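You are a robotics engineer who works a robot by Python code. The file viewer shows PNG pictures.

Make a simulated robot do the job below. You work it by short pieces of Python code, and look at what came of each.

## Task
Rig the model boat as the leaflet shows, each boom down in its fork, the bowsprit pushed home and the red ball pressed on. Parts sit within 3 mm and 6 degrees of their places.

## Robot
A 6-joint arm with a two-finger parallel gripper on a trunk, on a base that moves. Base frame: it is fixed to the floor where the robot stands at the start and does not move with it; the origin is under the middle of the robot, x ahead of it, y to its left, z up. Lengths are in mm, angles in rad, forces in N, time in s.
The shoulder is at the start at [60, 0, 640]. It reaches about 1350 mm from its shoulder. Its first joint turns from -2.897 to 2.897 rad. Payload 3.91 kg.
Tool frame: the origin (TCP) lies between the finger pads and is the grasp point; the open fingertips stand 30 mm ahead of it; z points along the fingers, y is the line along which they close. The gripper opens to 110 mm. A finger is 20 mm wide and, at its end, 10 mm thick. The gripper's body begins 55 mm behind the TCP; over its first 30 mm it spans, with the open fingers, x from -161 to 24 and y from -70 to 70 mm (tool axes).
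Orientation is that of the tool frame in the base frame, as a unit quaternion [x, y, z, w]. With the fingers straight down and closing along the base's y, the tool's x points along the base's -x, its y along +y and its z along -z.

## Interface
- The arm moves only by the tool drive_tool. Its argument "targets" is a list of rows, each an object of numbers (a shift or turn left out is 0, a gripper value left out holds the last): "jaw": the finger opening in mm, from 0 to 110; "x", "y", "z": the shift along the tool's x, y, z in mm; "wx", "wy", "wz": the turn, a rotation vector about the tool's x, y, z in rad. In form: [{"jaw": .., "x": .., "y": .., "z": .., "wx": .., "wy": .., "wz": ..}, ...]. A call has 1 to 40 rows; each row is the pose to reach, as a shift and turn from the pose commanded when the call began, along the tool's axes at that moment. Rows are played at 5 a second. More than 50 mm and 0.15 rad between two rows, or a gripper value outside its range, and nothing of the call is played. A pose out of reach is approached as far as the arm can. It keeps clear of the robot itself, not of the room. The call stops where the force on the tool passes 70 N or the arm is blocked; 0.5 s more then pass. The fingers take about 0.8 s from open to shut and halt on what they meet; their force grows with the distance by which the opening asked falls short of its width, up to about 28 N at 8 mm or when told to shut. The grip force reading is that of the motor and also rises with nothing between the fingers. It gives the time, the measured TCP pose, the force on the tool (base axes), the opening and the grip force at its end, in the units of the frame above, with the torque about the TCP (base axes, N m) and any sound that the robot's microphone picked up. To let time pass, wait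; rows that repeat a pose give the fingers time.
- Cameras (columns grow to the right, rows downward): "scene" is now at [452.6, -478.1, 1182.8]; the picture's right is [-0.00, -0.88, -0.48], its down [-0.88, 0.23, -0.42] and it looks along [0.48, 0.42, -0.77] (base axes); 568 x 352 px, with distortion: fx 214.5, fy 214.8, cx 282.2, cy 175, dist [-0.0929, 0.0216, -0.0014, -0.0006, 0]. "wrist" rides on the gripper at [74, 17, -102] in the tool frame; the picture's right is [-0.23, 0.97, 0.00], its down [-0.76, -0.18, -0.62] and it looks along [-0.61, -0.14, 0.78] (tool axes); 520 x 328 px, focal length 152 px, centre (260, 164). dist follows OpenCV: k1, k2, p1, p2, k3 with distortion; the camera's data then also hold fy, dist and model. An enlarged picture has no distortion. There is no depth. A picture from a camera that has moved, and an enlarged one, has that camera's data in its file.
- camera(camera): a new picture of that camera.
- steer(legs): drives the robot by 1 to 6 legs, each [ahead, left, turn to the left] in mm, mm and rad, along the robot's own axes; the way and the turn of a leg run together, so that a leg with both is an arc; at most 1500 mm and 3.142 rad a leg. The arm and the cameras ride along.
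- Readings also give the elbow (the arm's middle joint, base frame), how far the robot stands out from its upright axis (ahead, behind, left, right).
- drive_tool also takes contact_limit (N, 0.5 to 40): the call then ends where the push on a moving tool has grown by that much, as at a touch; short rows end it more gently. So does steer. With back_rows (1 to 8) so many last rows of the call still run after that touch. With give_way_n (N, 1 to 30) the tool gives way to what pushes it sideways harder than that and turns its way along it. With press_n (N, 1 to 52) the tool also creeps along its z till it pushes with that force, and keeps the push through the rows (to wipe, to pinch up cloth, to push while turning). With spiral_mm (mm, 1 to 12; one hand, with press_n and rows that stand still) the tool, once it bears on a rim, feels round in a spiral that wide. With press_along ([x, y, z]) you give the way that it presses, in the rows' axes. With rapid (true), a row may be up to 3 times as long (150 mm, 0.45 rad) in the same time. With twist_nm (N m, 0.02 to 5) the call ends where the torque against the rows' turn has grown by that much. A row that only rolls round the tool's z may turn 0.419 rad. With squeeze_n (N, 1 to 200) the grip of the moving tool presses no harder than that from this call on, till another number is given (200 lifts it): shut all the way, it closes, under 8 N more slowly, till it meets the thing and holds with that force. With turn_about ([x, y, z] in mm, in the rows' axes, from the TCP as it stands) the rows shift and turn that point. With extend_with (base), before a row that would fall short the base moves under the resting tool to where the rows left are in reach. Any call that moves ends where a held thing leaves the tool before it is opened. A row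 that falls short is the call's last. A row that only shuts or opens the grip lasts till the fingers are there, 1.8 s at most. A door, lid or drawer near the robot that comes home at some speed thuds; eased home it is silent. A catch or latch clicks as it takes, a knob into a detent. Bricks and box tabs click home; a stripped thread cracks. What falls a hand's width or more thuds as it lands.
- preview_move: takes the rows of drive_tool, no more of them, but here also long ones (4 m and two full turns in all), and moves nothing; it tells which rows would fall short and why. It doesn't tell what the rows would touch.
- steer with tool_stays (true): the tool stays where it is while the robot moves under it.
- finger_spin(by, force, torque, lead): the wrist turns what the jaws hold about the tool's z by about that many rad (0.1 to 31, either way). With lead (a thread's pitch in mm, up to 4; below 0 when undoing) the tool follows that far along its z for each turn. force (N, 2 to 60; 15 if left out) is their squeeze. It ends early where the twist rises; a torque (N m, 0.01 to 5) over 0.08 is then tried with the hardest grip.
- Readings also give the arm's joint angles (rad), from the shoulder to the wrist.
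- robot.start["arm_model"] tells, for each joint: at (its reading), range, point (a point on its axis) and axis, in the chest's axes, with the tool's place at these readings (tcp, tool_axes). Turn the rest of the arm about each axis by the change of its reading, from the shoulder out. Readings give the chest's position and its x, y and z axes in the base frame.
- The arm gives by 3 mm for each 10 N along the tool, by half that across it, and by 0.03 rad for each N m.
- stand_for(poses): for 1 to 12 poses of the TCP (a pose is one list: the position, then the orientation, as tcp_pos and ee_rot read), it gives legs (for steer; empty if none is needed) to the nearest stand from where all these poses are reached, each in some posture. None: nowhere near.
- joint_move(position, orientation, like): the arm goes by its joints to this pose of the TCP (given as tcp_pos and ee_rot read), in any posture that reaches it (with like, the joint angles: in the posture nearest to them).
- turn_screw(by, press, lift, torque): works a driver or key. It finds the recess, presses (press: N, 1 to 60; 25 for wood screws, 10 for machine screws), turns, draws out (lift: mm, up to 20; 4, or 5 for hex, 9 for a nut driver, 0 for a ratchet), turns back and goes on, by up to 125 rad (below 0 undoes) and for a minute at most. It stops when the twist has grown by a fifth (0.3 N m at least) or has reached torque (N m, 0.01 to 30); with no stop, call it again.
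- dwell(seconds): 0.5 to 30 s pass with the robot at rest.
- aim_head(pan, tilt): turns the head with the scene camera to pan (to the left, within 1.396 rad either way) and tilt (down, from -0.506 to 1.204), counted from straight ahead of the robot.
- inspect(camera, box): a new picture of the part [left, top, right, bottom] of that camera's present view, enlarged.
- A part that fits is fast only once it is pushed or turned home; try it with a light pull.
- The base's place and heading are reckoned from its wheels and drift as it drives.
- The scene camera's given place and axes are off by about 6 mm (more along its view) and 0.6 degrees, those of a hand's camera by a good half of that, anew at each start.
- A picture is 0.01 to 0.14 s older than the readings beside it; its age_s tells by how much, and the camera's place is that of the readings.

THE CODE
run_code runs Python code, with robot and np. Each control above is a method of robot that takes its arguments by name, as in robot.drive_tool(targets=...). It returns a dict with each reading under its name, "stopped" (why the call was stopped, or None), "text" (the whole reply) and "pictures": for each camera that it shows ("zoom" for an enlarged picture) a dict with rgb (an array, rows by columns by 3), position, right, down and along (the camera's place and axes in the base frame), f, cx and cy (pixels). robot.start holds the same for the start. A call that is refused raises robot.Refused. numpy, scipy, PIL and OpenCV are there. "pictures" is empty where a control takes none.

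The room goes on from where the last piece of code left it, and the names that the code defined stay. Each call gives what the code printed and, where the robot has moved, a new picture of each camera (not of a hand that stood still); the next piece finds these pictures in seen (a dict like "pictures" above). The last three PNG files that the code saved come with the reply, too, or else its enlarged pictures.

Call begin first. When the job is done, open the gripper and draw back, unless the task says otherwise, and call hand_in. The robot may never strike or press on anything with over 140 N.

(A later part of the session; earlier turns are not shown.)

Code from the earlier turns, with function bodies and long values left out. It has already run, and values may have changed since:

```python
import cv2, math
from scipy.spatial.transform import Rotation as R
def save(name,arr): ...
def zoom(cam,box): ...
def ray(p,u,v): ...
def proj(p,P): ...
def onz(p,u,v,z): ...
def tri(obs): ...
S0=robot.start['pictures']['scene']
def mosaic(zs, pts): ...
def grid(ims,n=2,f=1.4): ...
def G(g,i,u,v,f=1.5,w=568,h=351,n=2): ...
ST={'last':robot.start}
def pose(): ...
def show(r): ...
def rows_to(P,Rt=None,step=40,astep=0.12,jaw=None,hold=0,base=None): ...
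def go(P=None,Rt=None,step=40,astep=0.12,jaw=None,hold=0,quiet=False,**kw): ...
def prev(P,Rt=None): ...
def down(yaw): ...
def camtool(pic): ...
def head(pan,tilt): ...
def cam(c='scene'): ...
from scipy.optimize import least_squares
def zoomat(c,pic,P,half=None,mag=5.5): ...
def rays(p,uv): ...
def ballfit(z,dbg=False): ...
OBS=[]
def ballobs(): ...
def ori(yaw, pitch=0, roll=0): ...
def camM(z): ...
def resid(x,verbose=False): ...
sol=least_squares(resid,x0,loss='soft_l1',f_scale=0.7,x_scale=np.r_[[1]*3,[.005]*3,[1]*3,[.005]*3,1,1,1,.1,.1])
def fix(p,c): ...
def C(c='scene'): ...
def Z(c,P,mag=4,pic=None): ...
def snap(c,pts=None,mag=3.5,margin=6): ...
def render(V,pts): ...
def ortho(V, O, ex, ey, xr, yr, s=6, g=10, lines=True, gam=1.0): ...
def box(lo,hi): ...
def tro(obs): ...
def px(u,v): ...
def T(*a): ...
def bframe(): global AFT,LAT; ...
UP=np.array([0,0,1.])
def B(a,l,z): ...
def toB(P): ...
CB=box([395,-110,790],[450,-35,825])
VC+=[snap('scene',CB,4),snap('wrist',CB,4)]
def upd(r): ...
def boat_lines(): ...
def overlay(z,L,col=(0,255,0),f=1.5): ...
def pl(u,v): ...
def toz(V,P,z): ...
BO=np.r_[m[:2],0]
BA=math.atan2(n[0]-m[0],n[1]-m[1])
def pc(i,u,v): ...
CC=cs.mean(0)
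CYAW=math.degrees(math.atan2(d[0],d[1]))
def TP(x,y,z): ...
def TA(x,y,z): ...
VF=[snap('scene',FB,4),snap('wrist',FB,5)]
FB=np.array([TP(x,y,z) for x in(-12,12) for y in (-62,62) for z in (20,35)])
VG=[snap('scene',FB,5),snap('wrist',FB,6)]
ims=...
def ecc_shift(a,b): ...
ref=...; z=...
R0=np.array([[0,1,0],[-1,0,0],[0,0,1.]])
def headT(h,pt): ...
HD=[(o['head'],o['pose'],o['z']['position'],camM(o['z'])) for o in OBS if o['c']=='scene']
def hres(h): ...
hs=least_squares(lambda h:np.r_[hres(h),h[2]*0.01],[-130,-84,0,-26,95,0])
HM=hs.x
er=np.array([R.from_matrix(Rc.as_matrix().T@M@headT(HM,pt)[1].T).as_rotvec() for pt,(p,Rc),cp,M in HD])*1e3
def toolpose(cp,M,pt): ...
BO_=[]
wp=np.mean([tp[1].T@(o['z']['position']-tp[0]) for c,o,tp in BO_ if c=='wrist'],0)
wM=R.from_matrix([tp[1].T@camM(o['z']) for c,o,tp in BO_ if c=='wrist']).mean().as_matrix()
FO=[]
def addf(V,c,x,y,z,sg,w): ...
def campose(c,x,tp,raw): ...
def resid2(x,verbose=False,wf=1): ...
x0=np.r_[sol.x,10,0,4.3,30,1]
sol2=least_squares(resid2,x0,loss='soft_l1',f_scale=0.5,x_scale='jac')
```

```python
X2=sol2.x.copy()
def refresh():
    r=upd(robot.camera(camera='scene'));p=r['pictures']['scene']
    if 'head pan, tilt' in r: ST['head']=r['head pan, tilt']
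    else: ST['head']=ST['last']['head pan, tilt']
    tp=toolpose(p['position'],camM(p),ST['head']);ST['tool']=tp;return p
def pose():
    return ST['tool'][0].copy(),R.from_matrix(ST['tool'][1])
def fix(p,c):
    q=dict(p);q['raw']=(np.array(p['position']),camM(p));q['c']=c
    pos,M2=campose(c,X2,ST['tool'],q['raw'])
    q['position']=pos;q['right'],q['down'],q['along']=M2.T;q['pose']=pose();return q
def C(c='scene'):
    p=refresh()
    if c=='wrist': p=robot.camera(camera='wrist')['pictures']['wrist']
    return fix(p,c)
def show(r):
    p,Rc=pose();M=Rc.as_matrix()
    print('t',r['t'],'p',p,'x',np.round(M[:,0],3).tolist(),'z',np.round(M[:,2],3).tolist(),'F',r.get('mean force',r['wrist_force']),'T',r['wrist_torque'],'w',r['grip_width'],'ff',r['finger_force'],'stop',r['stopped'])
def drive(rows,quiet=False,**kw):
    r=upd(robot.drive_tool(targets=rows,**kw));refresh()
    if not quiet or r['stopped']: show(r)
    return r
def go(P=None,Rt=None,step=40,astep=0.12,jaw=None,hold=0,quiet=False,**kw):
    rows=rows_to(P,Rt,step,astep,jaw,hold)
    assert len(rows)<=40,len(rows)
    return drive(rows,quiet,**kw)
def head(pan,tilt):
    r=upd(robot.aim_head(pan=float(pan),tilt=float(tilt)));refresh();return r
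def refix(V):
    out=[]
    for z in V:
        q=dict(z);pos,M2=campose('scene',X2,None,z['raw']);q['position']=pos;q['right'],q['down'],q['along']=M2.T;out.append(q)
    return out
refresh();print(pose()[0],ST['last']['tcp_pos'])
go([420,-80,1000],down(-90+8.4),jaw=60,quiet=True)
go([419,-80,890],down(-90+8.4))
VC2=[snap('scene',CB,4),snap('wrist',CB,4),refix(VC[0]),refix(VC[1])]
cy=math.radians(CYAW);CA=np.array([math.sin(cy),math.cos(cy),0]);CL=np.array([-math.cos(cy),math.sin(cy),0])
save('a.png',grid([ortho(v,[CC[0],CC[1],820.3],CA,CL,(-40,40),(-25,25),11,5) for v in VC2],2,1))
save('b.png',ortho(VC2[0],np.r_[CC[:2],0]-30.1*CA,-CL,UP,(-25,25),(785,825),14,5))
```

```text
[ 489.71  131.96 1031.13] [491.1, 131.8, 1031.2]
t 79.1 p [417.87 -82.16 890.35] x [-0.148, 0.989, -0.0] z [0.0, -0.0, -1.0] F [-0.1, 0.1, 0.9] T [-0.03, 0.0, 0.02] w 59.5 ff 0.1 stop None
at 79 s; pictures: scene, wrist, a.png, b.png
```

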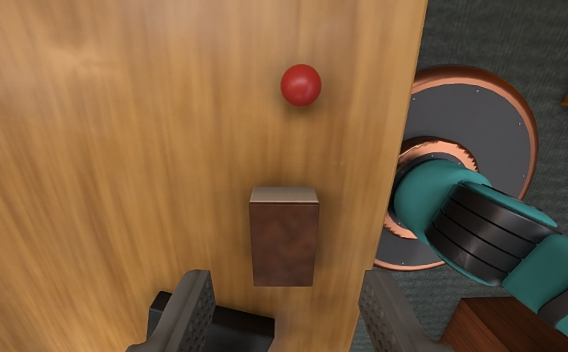

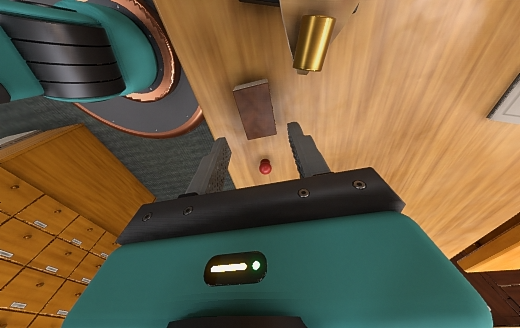

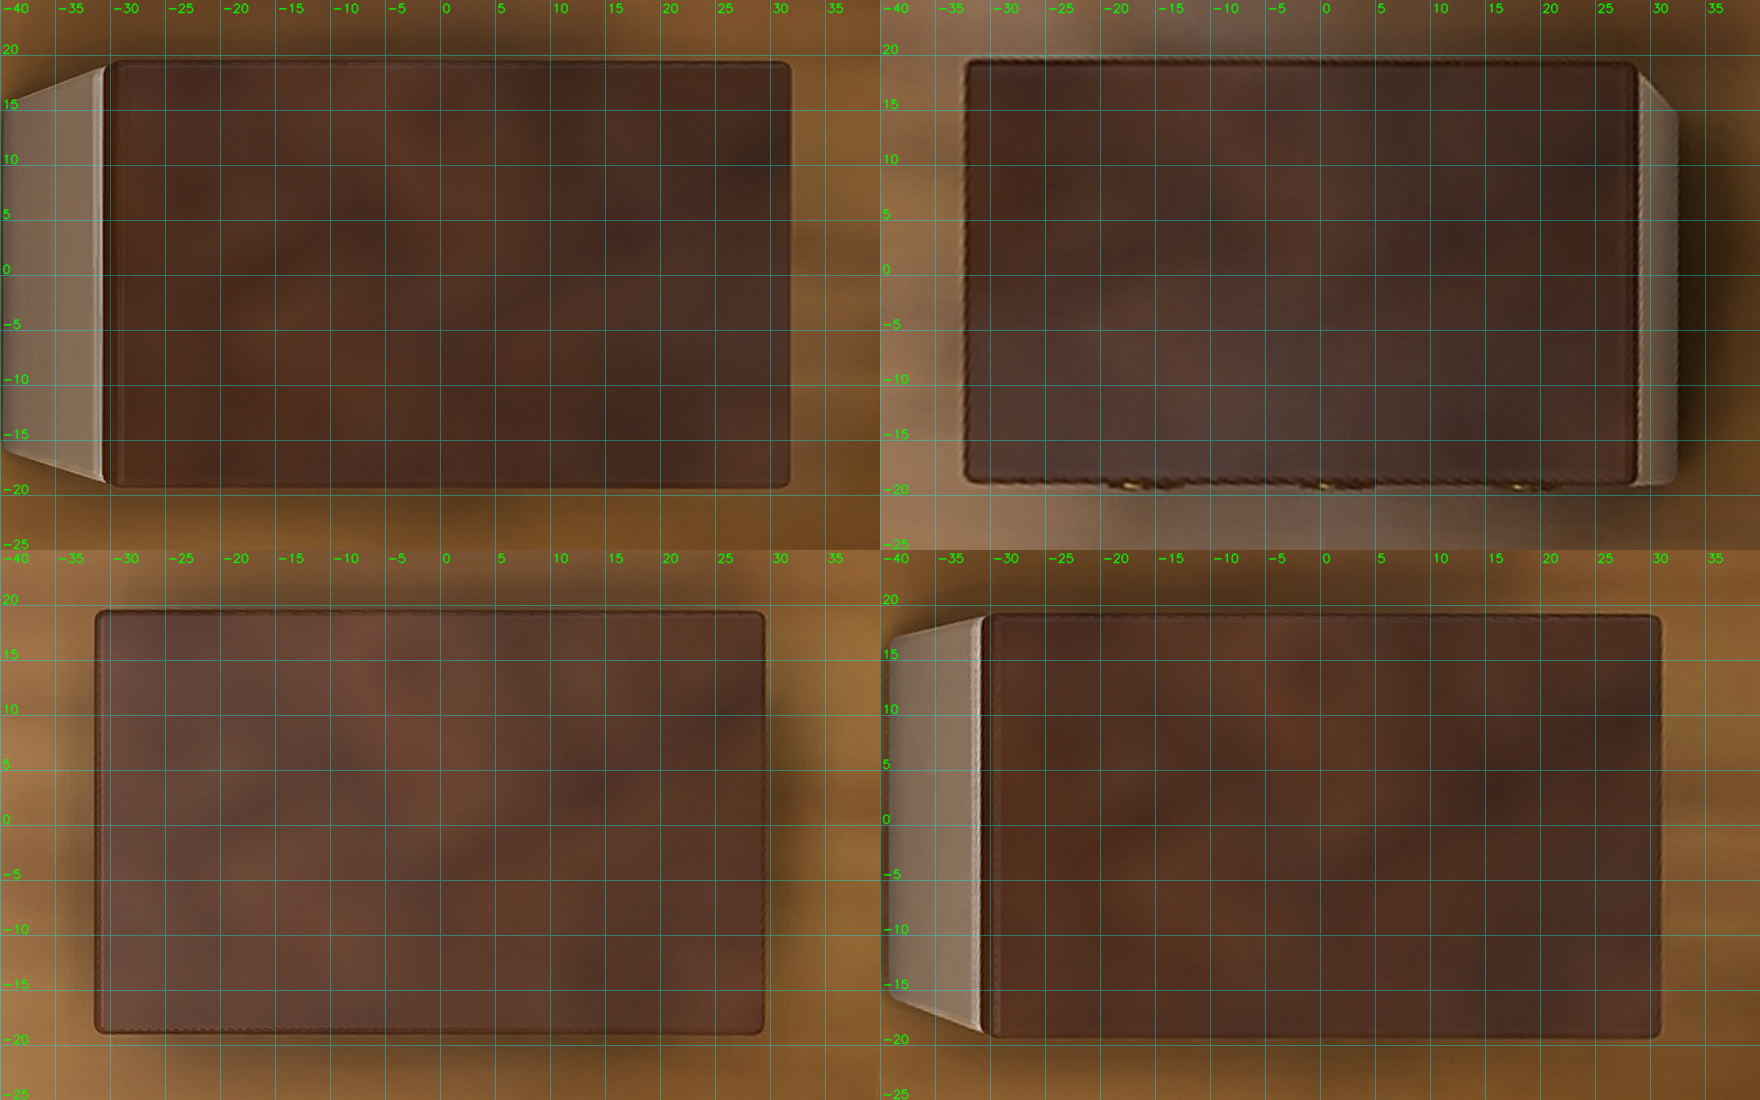

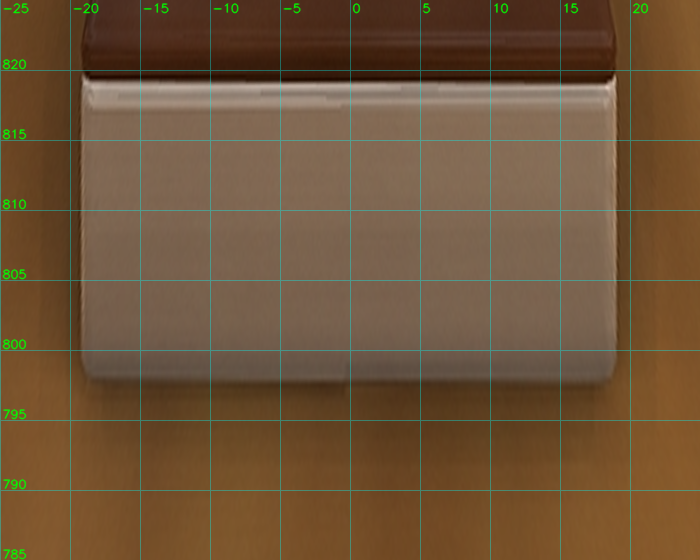

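```python
def fine(P,Rt=None,tol=0.3,atol=0.004,n=3,**kw):
    Rt=pose()[1] if Rt is None else Rt
    for i in range(n):
        p,Rc=pose();e=np.linalg.norm(np.array(P)-p);a=(Rc.inv()*Rt).magnitude()
        if e<tol and a<atol: break
        r=go(P,Rt,quiet=True,hold=1,**kw)
        if r['stopped']: break
    p,Rc=pose();print('fine err',p-P,(Rc*Rt.inv()).as_rotvec()*1e3)
CC2=np.r_[CC[:2],0]-1.0*CA
Rg=down(-90-CYAW)
G=CC2-6*CA
fine(G+[0,0,870],Rg)
r=go(G+[0,0,839],Rg,step=10,contact_limit=5)
fine(G+[0,0,839],Rg)
```

```text
fine err [0.11 0.25 0.03] [-0.8   0.82 -6.34]
t 82.3 p [417.66 -78.55 839.21] x [-0.148, 0.989, 0.0] z [-0.004, -0.0, -1.0] F [0.4, 0.1, 0.1] T [0.04, -0.01, -0.02] w 59.5 ff 0.0 stop None
fine err [0.68 0.66 0.4 ] [-0.44  4.82 -6.25]
at 84 s; pictures: scene, wrist
```

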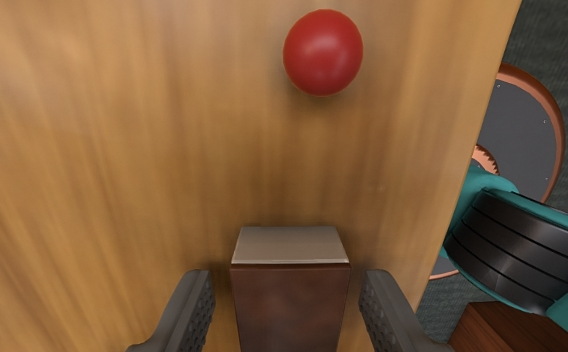

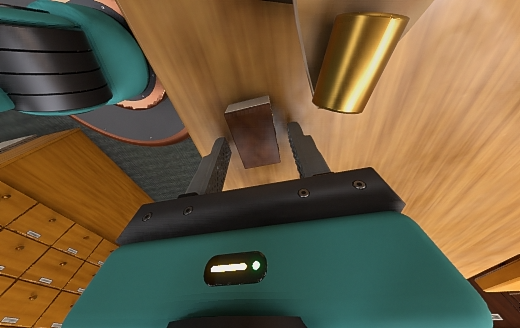

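```python
def grip(n=15,rows=3):
    return drive([{'jaw':0}]*rows,squeeze_n=n)
grip(15)
p,Rc=pose()
go(p+[0,0,15],step=8)
go(p+[0,-10,150],step=35)
HB=np.array([TP(x,y,z) for x in(-28,40) for y in (-22,22) for z in (15,42)])
VH=[snap('scene',HB,3),snap('wrist',HB,5)]
save('a.png',grid([ortho(v,TP(0,0,16.9),TA(1,0,0),TA(0,-1,0),(-35,45),(-25,25),11,5) for v in VH]+[ortho(VH[0],TP(-24.7,0,0),TA(0,1,0),TA(0,0,-1),(-40,40),(-50,0),11,5),ortho(VH[1],TP(35.3,0,0),TA(0,1,0),TA(0,0,-1),(-40,40),(-50,0),11,5)],2,1))
```

```text
t 85.9 p [419.09 -77.46 839.46] x [-0.139, 0.99, -0.006] z [-0.007, -0.007, -1.0] F [0.07, 0.12, 0.36] T [0.08, -0.03, -0.03] w 37.5 ff 13.7 stop None
t 86.8 p [418.63 -76.81 853.66] x [-0.14, 0.99, -0.007] z [-0.008, -0.008, -1.0] F [-0.3, 0.6, -0.7] T [0.01, 0.03, 0.0] w 37.5 ff 13.7 stop None
t 88.1 p [417.92 -88.31 989.67] x [-0.14, 0.99, -0.007] z [-0.008, -0.008, -1.0] F [0.7, -0.4, -0.1] T [-0.01, 0.01, 0.0] w 37.5 ff 13.3 stop None
at 88 s; pictures: scene, wrist, a.png
```

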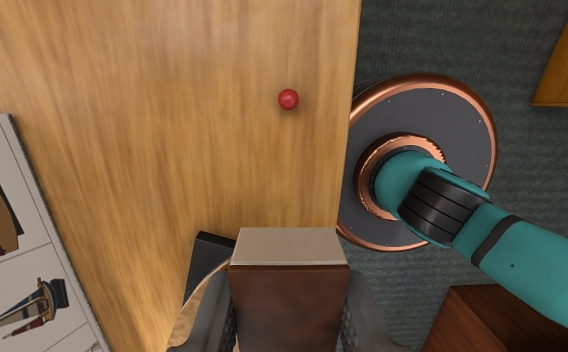

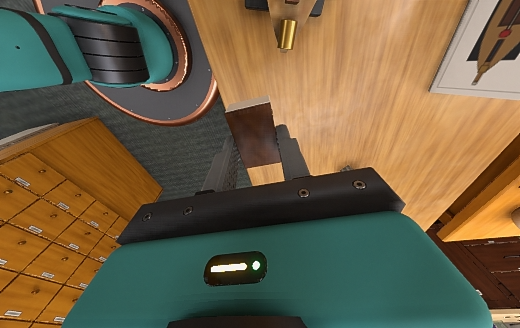

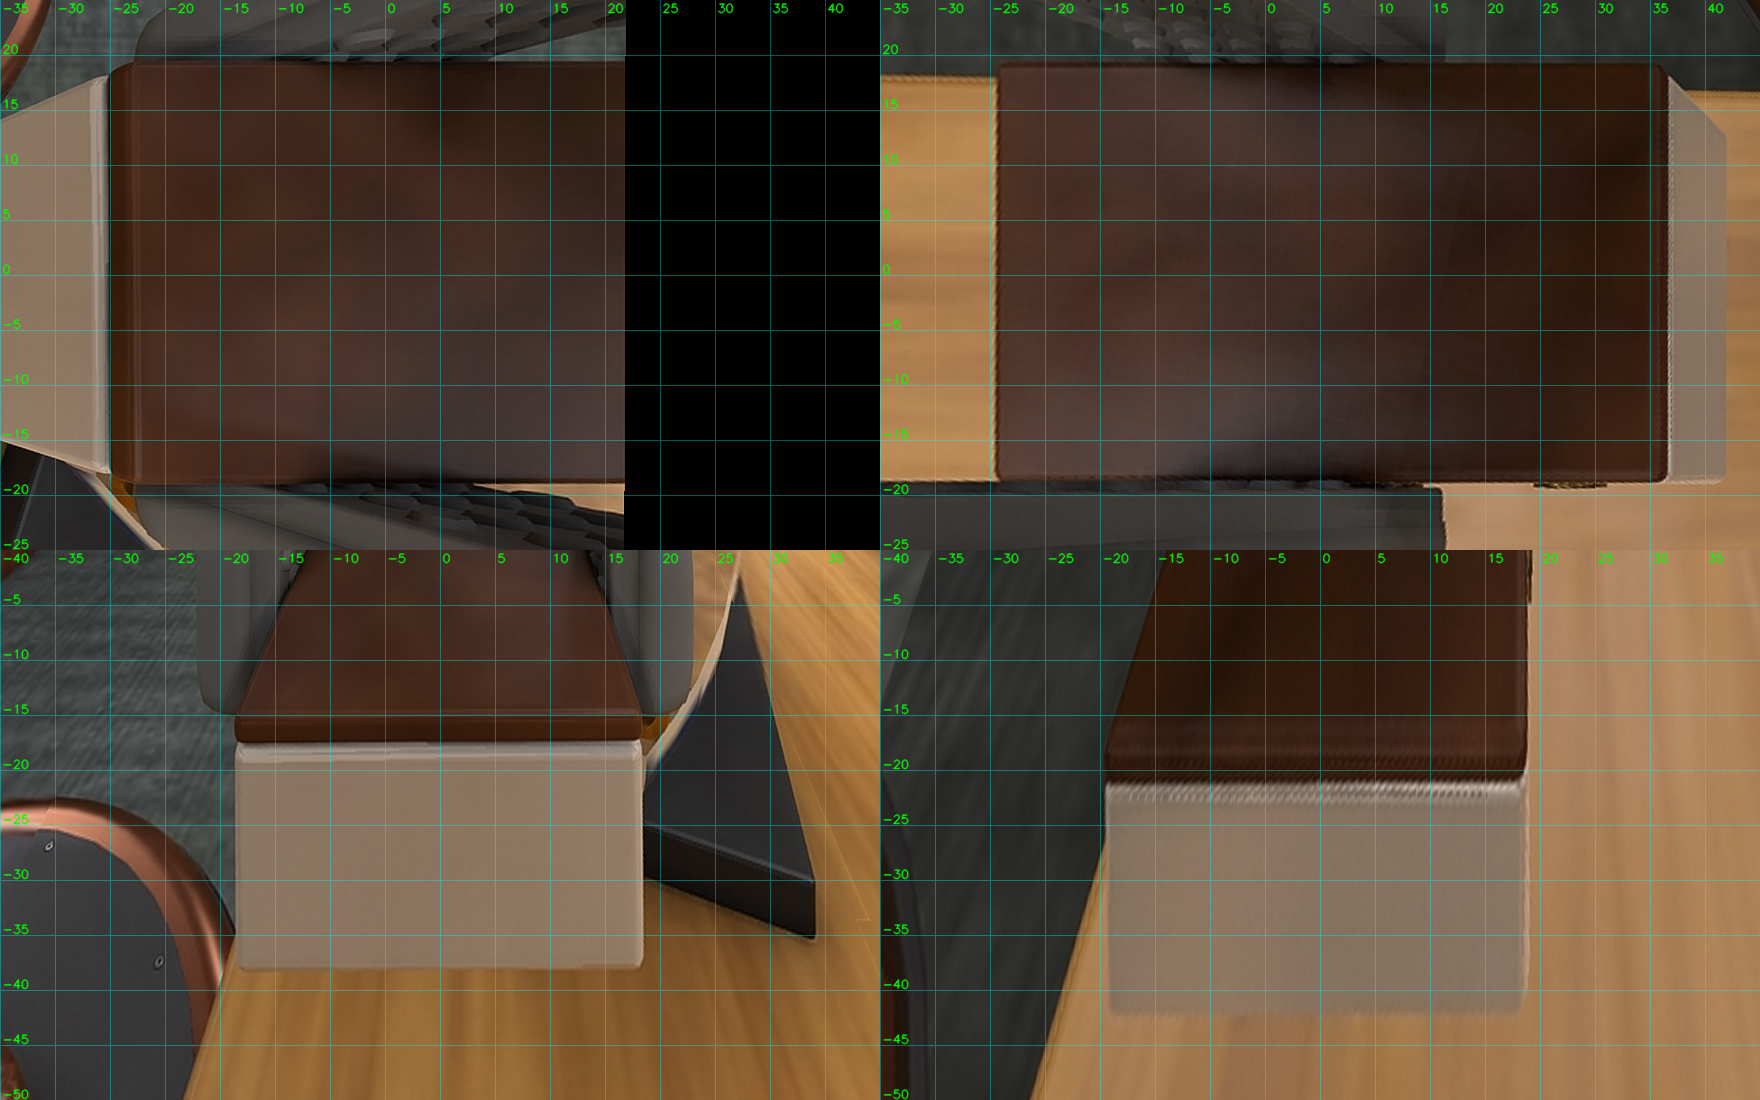

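```python
def Rb(extra=0): return down(-90-math.degrees(BA)+extra)
go(B(120,0,1000),Rb(),step=35)
FBX=box(B(-12,25,882),B(90,-25,912))
V1=snap('scene',FBX,4)
go(B(46.7,0,975),Rb(),step=25)
V2=snap('scene',box(B(-75,12,882),B(25,-12,912)),4);V3=snap('wrist',box(B(85,25,882),B(135,-25,912)),6)
save('a.png',np.vstack([np.hstack([ortho(V1,B(0,0,910),AFT,LAT,(-15,15),(-15,15),16,5),ortho(V2,B(0,0,910),AFT,LAT,(-15,15),(-15,15),16,5),ortho(V3,B(0,0,910),AFT,LAT,(108,138),(-15,15),16,5)]),ortho(V1,B(0,0,887),AFT,LAT,(10,100),(-27,27),16,5),ortho(V2,B(0,0,894.8),AFT,LAT,(-90,0),(-10,10),16,5)]))
```

```text
t 90.5 p [ 491.35  200.51 1002.06] x [0.166, 0.986, 0.002] z [-0.0, 0.002, -1.0] F [0.4, -0.6, 1.0] T [-0.01, 0.01, 0.0] w 37.5 ff 13.4 stop None
t 91.8 p [479.49 127.75 974.19] x [0.166, 0.986, 0.004] z [-0.0, 0.004, -1.0] F [-0.2, -0.4, -0.1] T [0.03, 0.0, 0.01] w 37.5 ff 13.8 stop None
at 92 s; pictures: scene, wrist, a.png
```

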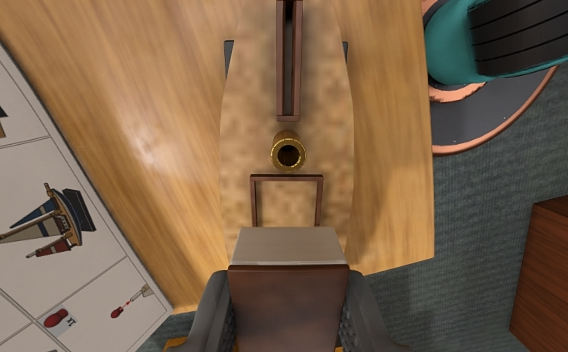

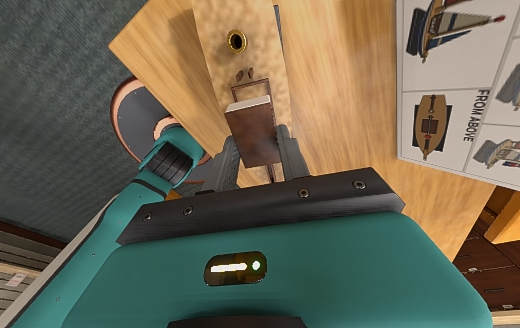

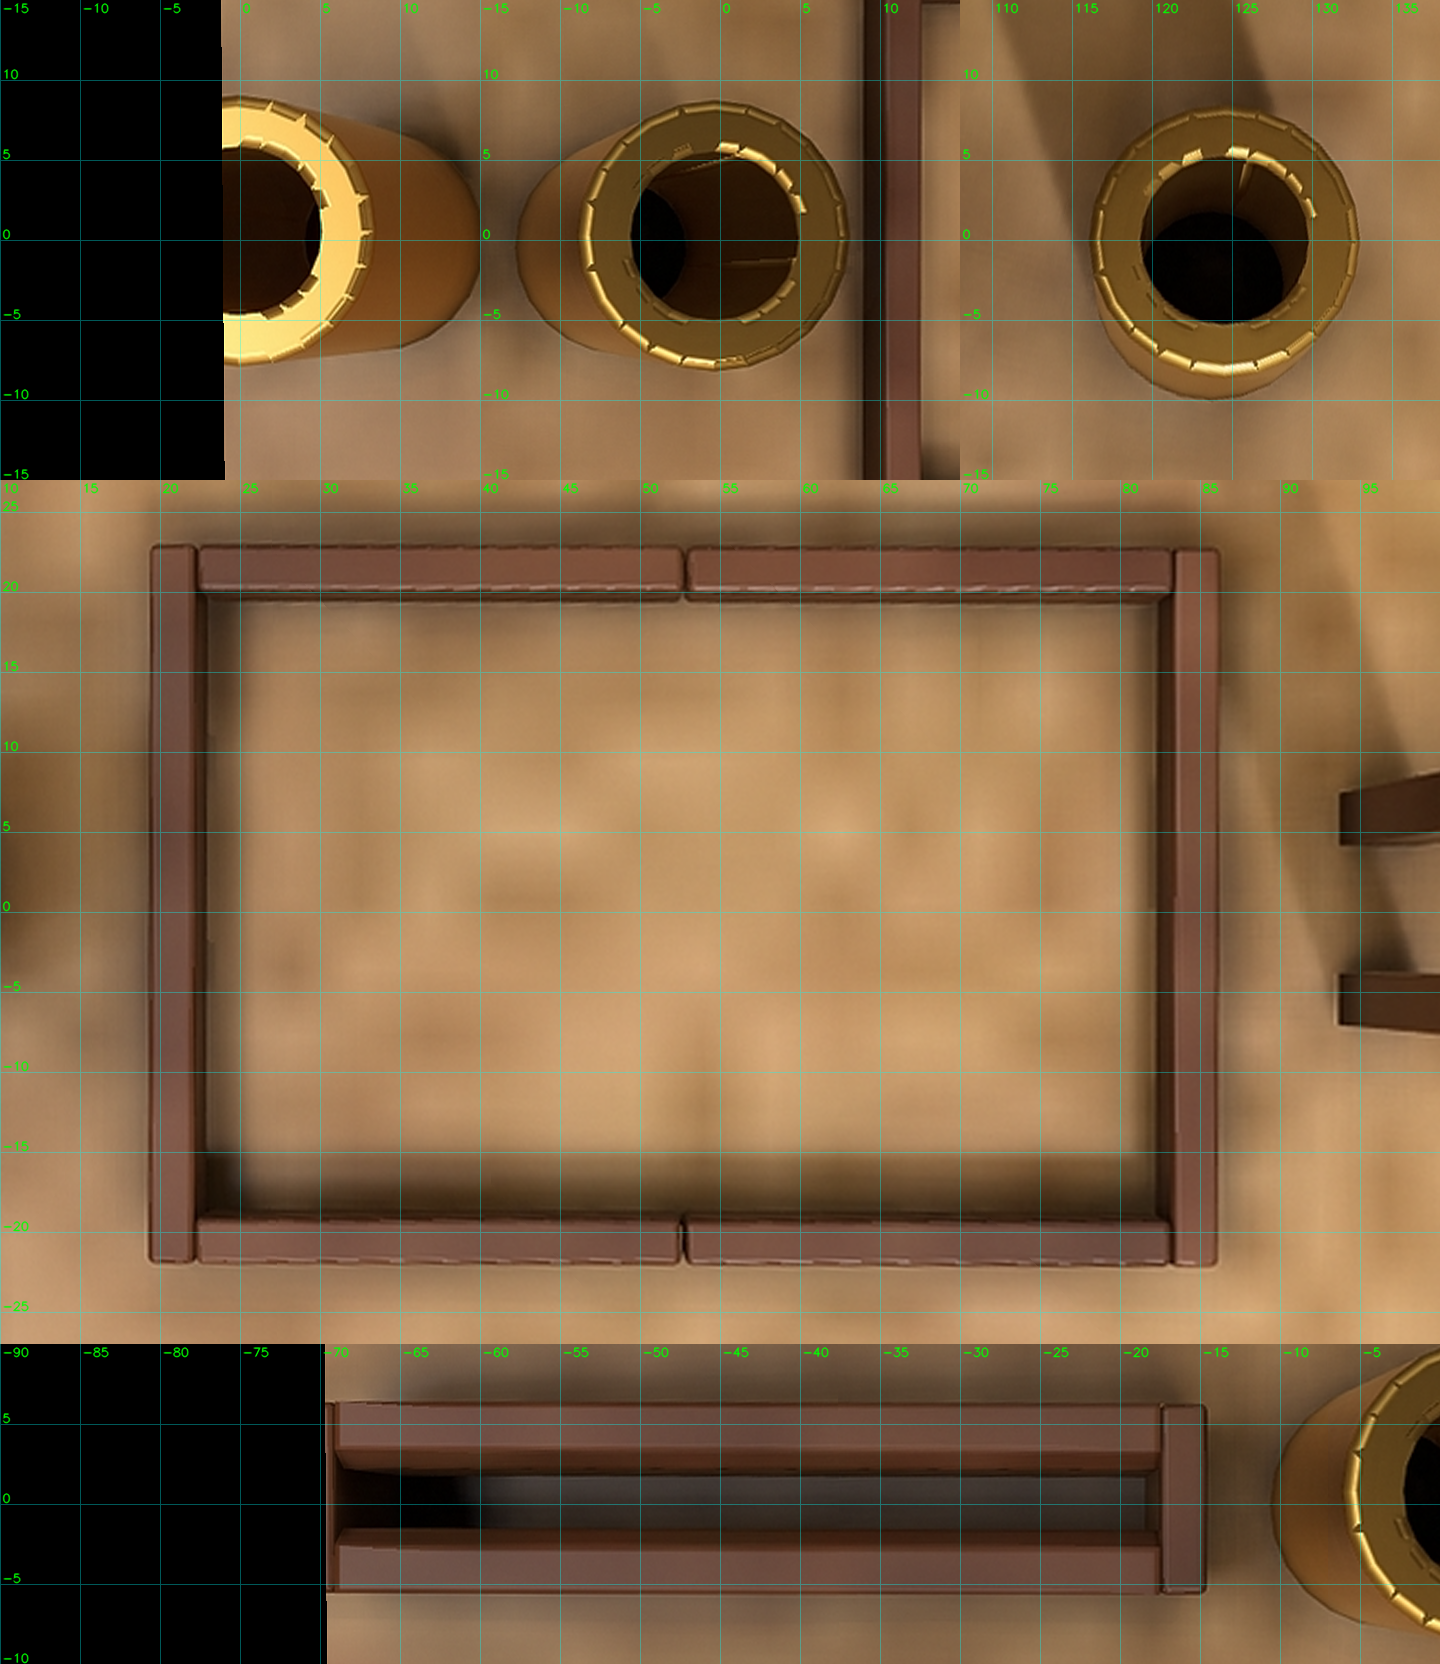

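```python
BO=BO-0.15*AFT+0.45*LAT;BA+=math.radians(0.13);bframe()
def place(pt_tool,P,Rt): return np.array(P)-Rt.apply(pt_tool)
def held(pt_tool): return toB(TP(*pt_tool))
cb=[6.0,-0.15,40.5]
go(place(cb,B(52.8,0,900),Rb()),Rb(),step=15)
go(place(cb,B(52.8,0,889.5),Rb()),Rb(),step=6,contact_limit=4)
print(held(cb),held([-24,-0.15,40.5]),held([36,-0.15,40.5]))
def look2(P,m1=3,m2=6,name='a.png',f=1.5):
    zs=[z for z in (Z('scene',P[0],m1),Z('wrist',P[1],m2)) if z is not None]
    save(name,grid(zs,2,f));return zs
zs=look2([B(22,0,888),B(84,0,888)],3,6)
```

```text
t 92.9 p [479.14 129.08 940.33] x [0.176, 0.984, -0.006] z [0.004, -0.007, -1.0] F [-0.8, 0.0, 0.0] T [-0.01, 0.01, -0.01] w 37.5 ff 13.5 stop None
t 94.1 p [478.22 128.31 930.82] x [0.166, 0.986, 0.002] z [-0.005, 0.003, -1.0] F [0.5, -0.6, -1.4] T [0.01, 0.02, 0.0] w 37.5 ff 13.4 stop None
[ 52.93   0.69 890.33] [ 22.93   0.57 890.28] [ 82.93   0.81 890.39]
at 94 s; pictures: scene, wrist, a.png
```

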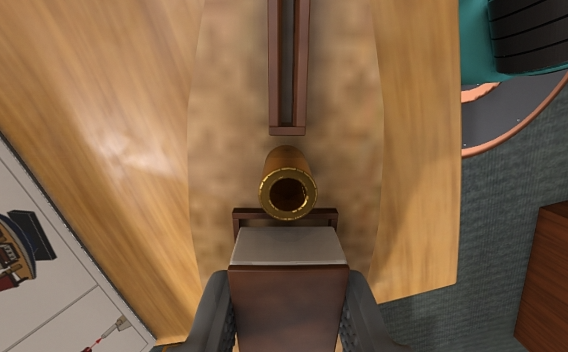

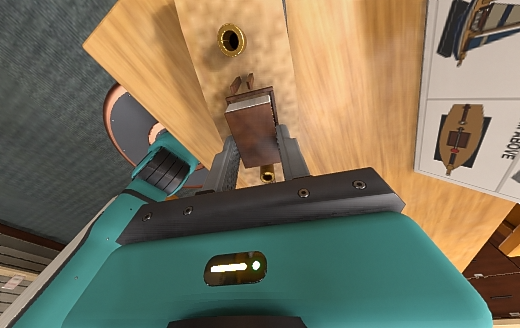

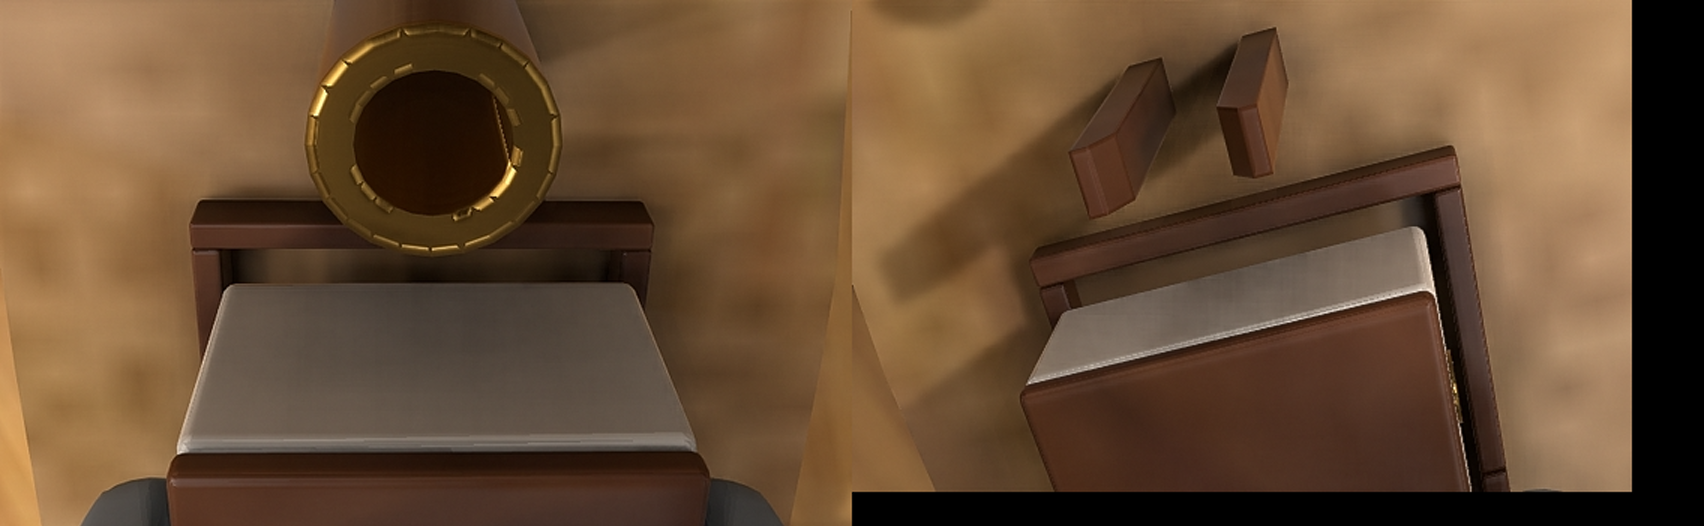

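```python
def shift(d,step=5,**kw):
    return go(pose()[0]+np.array(d,float),None,step=step,**kw)
def toward(pt,P,**kw): return shift(np.array(P)-TP(*pt),**kw)
toward(cb,B(52.8,0,888.5),step=2,contact_limit=4,hold=1);print(held(cb))
toward(cb,B(52.8,0,880),step=1.5,contact_limit=4);print(held(cb))
zs=look2([B(22,0,888),B(84,0,888)],3,6)
```

```text
t 94.7 p [479.24 127.52 928.64] x [0.166, 0.986, 0.002] z [-0.005, 0.003, -1.0] F [-0.4, -0.1, 0.0] T [0.04, 0.01, -0.01] w 37.5 ff 13.5 stop None
[ 52.33  -0.46 888.16]
t 96.2 p [478.63 128.61 921.13] x [0.166, 0.986, 0.002] z [-0.005, 0.003, -1.0] F [-0.3, 0.2, 2.2] T [0.02, 0.03, 0.02] w 37.5 ff 14.2 stop None
[ 53.3    0.33 880.64]
at 96 s; pictures: scene, wrist, a.png
```

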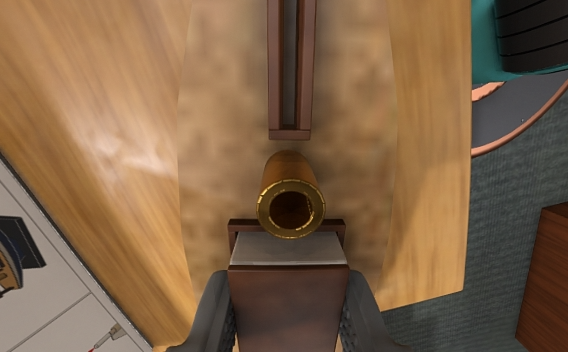

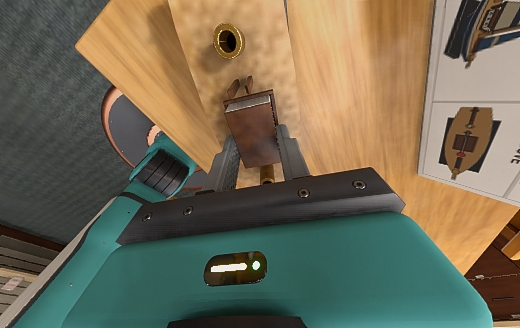

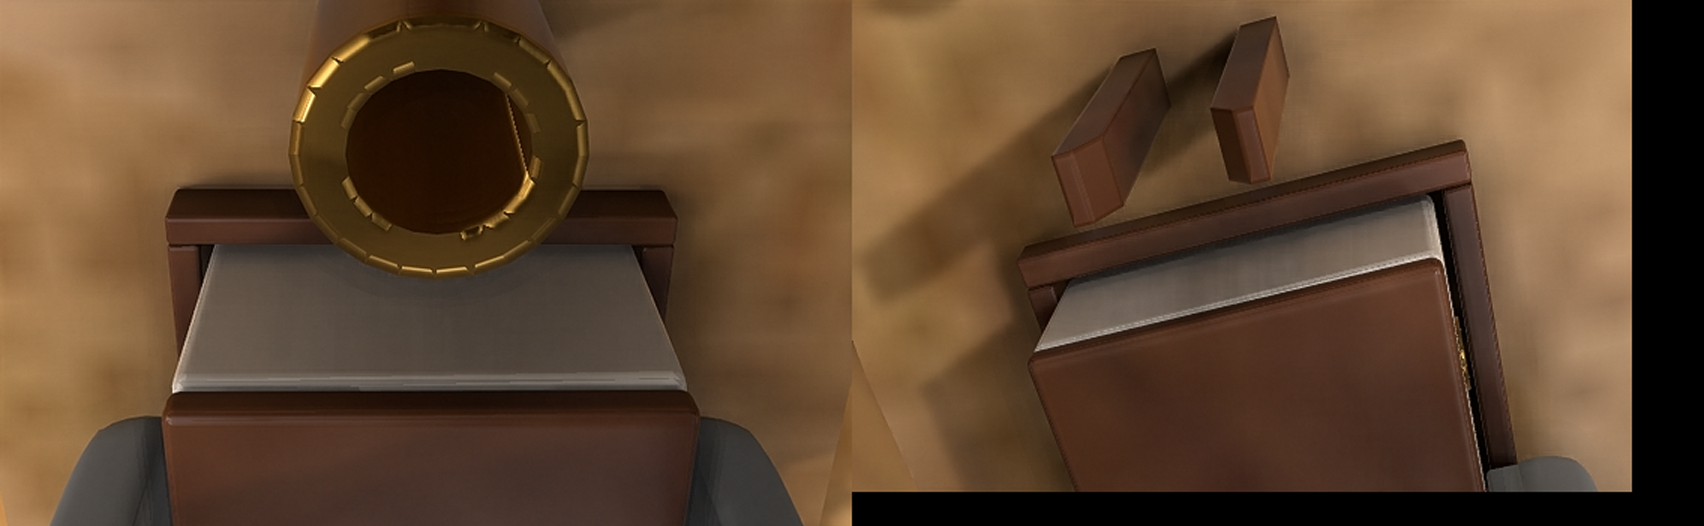

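```python
drive([{'jaw':42},{'jaw':48},{'jaw':54},{'jaw':54}])
shift([0,0,70],step=20)
Vc=[snap('scene',FBX,3),snap('wrist',FBX,5)]
save('a.png',np.vstack([ortho(v,B(0,0,905.5),AFT,LAT,(10,100),(-27,27),10,5) for v in Vc]))
go([430,-100,1130],down(-60),quiet=True)
go([470,-430,1130],down(0))
PB=box([480,-640,800],[740,-350,1060])
VP=[snap('scene',PB,3)]
```

```text
t 97.6 p [478.92 128.64 919.69] x [0.166, 0.986, 0.0] z [-0.001, 0.0, -1.0] F [-0.18, -0.19, 0.74] T [-0.03, 0.0, -0.02] w 53.6 ff 0.0 stop None
t 98.9 p [478.35 128.53 990.68] x [0.166, 0.986, 0.0] z [-0.0, 0.0, -1.0] F [0.0, -0.1, -0.1] T [-0.02, 0.03, 0.03] w 53.6 ff 0.0 stop None
t 103.9 p [ 471.4  -430.39 1131.02] x [-1.0, 0.003, 0.001] z [-0.001, -0.001, -1.0] F [0.0, 0.8, -0.6] T [-0.02, 0.0, 0.02] w 53.6 ff 0.0 stop None
at 104 s; pictures: scene, wrist, a.png
```

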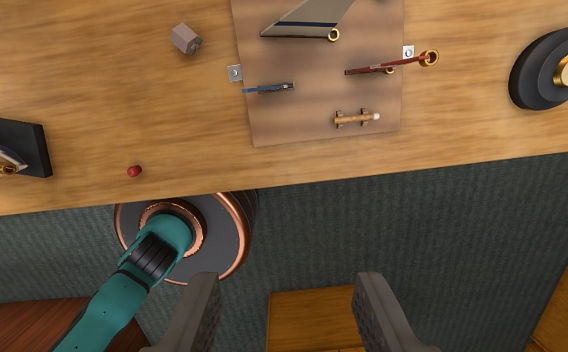

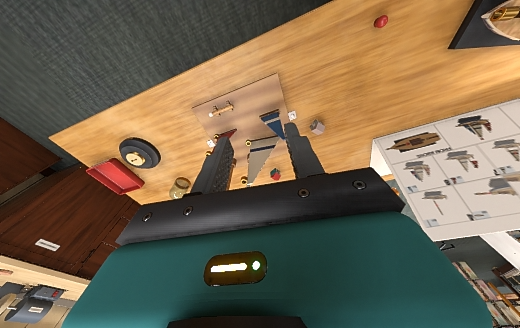

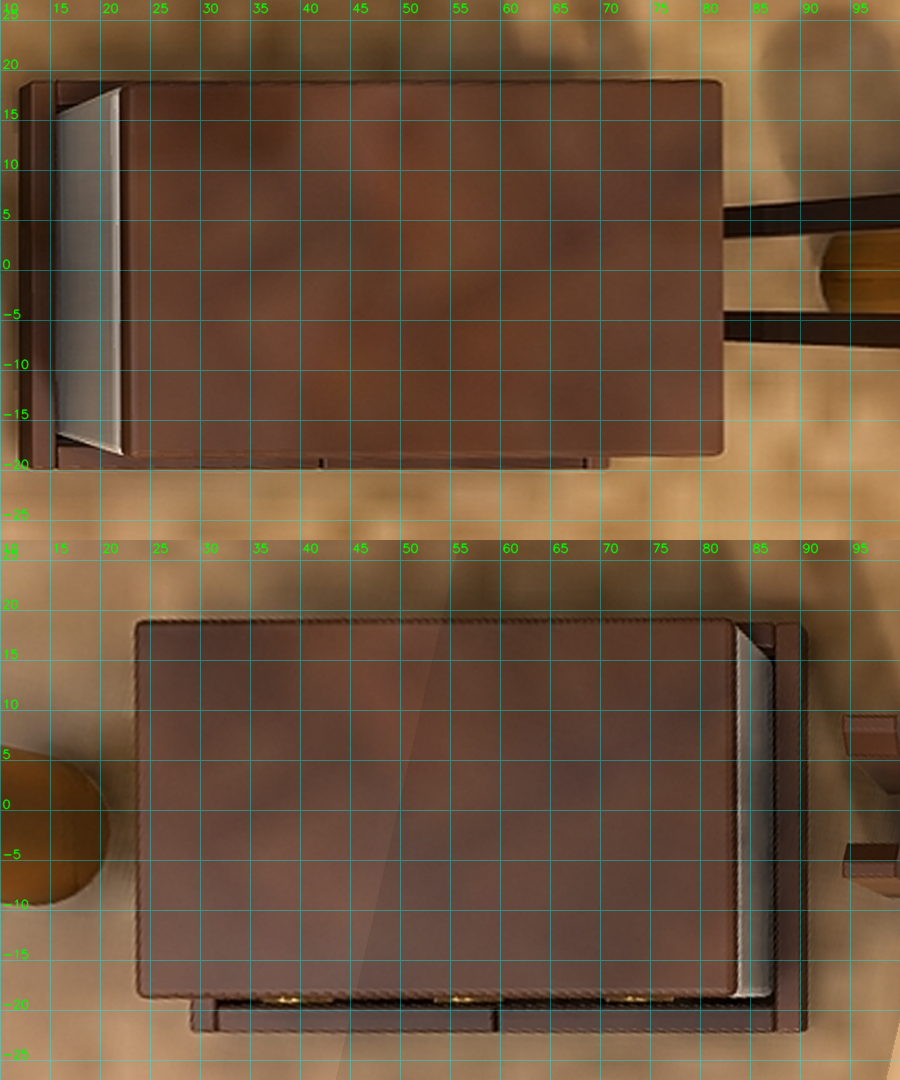

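```python
print(ori(0,-40).apply([0,0,1]))
go([400,-400,1080],ori(0,-25),jaw=110,quiet=True);head(0,-0.2)
VP+=[snap('scene',PB,3)]
go([400,-600,1080],ori(0,-25),quiet=True)
VP+=[snap('scene',PB,3)]
save('a.png',grid([VP[1][0],VP[2][0]],1,2.2))
```

```text
[ 0.64  0.   -0.77]
at 108 s; pictures: scene, wrist, a.png
```

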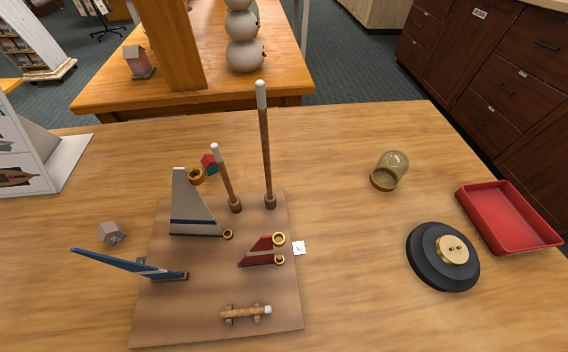

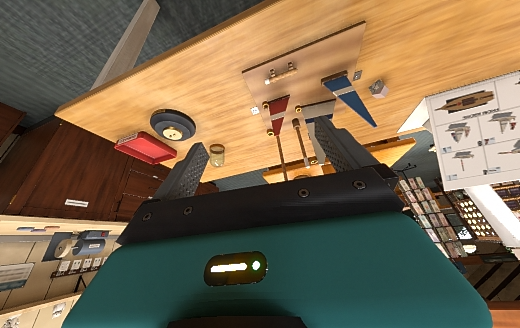

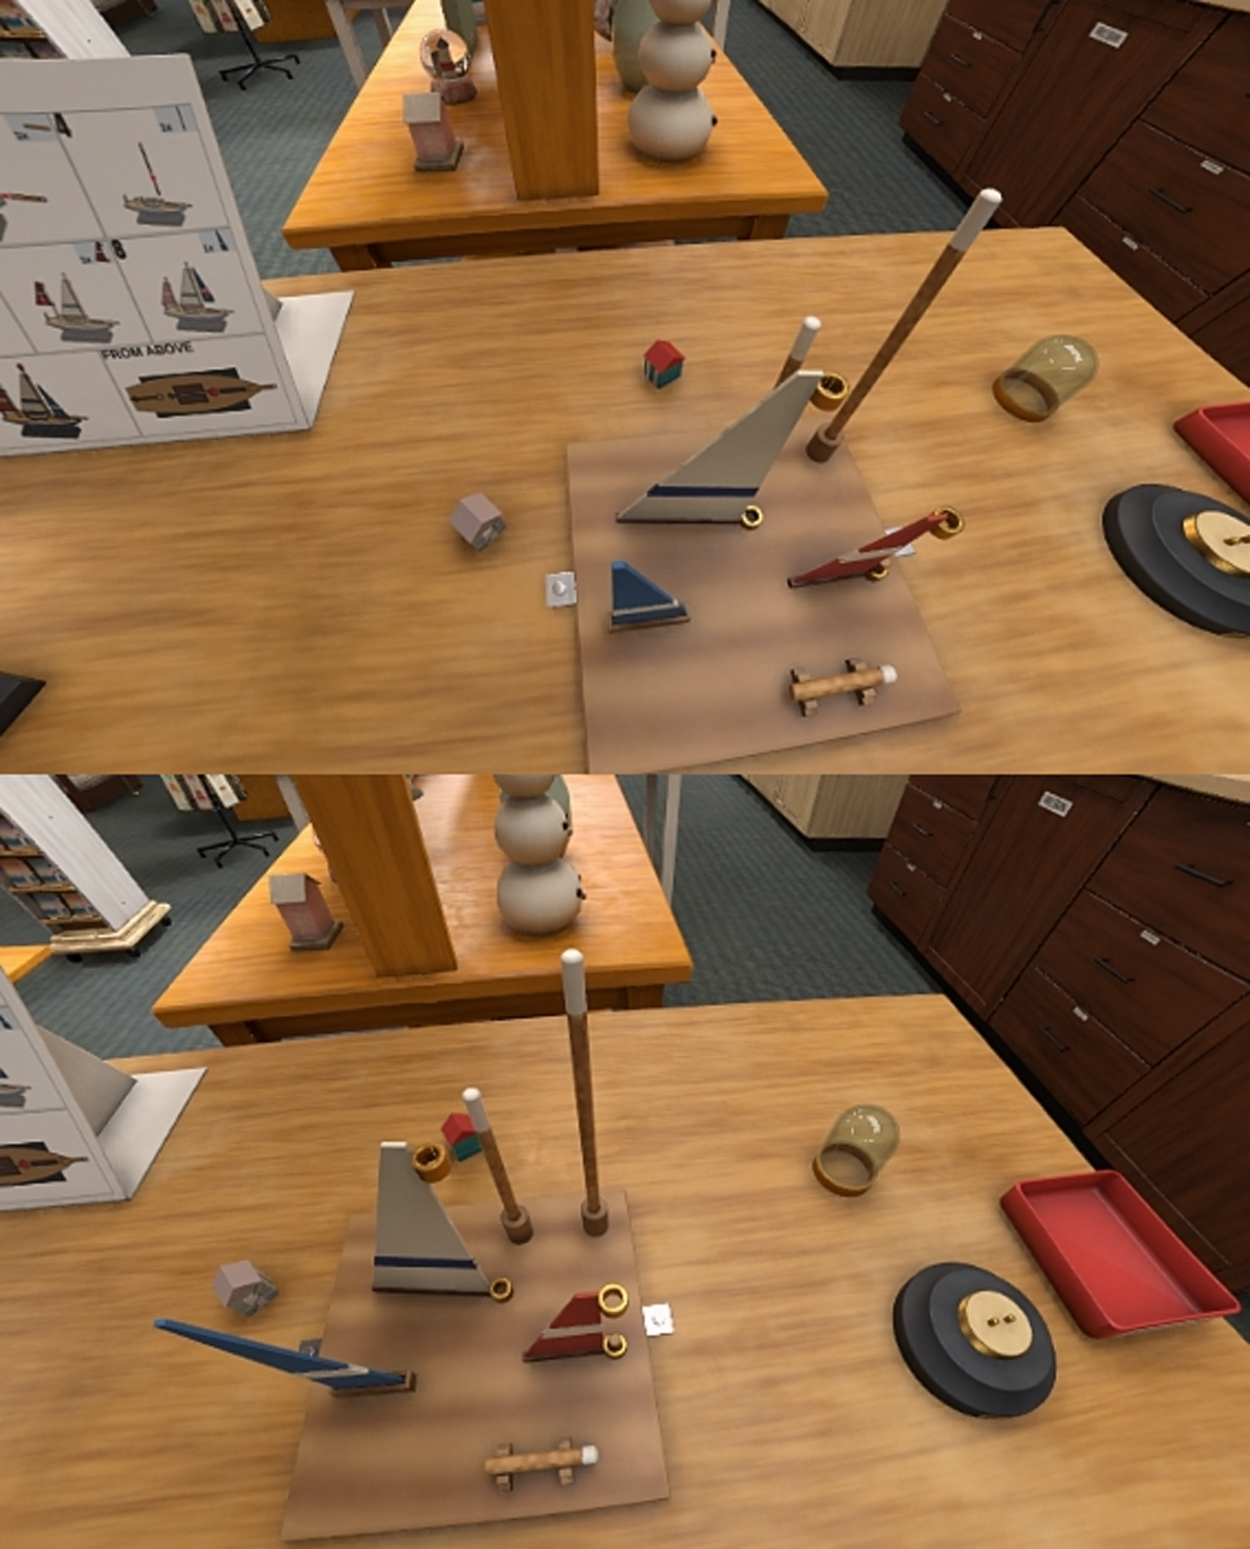

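```python
def T2(a,b):
    return tri([(VP[1][0],(a[0]+.5)/2.2-.5,(a[1]+.5)/2.2-.5),(VP[2][0],(b[0]+.5)/2.2-.5,(b[1]+.5)/2.2-.5-352)])
K={}
for n,a,b in [('mast top',(990,195),(572,956)),('miz top',(812,322),(471,1095)),('mast holder',(826,440),(595,1210)),('main up ring',(832,385),(430,1157)),('main low ring',(752,515),(501,1288)),('main boom end',(617,519),(373,1290)),('main top aft',(799,372),(382,1144)),('main top fwd',(821,373),(405,1144)),
 ('red up ring',(950,520),(613,1298)),('red low ring',(878,572),(615,1346)),('red boom end',(790,583),(525,1358)),('jib top',(618,565),(160,1325)),('jib foot fwd',(686,615),(410,1380)),('sprit white',(893,673),(594,1454)),('sprit end',(793,691),(488,1466))]:
    K[n],e=T2(a,b);print(n,K[n],e)
```

```text
mast top [ 693.4  -574.43 1058.32] [0.16, 0.16]
miz top [ 685.81 -510.35  978.08] [0.56, 0.56]
mast holder [ 695.22 -575.    830.49] [1.45, 1.45]
main up ring [ 632.21 -503.35  989.4 ] [0.21, 0.21]
main low ring [ 632.25 -503.32  819.96] [0.12, 0.12]
main boom end [ 631.14 -397.72  814.08] [0.77, 0.77]
main top aft [ 632.01 -483.28  999.77] [0.22, 0.22]
main top fwd [ 632.26 -494.31  999.12] [0.0, 0.0]
red up ring [ 589.32 -592.42  916.05] [0.08, 0.08]
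red low ring [ 587.33 -592.62  819.64] [1.34, 1.34]
red boom end [ 581.76 -526.48  811.55] [0.27, 0.27]
jib top [ 549.54 -398.39  978.48] [0.5, 0.5]
jib foot fwd [ 561.46 -446.47  816.71] [1.25, 1.25]
sprit white [ 518.26 -579.96  825.96] [0.03, 0.03]
sprit end [ 510.61 -511.99  822.04] [0.26, 0.26]
at 108 s; pictures: none, as the robot has not moved
```

```python
head(0,0.35)
Rs=ori(-90+6.5,0,-13);print(Rs.apply([0,0,1]),Rs.apply([0,1,0]))
go([440,-545,1080],ori(-40),jaw=30,quiet=True)
go([470,-530,1010],Rs)
SB=box([495,-590,808],[535,-505,830])
VS=[snap('scene',SB,5),snap('wrist',SB,6)]
```

```text
[ 0.22  0.03 -0.97] [0.97 0.11 0.22]
t 113.6 p [ 469.97 -530.33 1009.14] x [-0.111, 0.994, -0.001] z [0.223, 0.024, -0.974] F [-0.1, -0.1, 0.3] T [-0.02, -0.05, 0.01] w 29.6 ff 0.1 stop None
at 114 s; pictures: scene, wrist, 468_zoom.png, 471_zoom.png, 472_zoom.png
```

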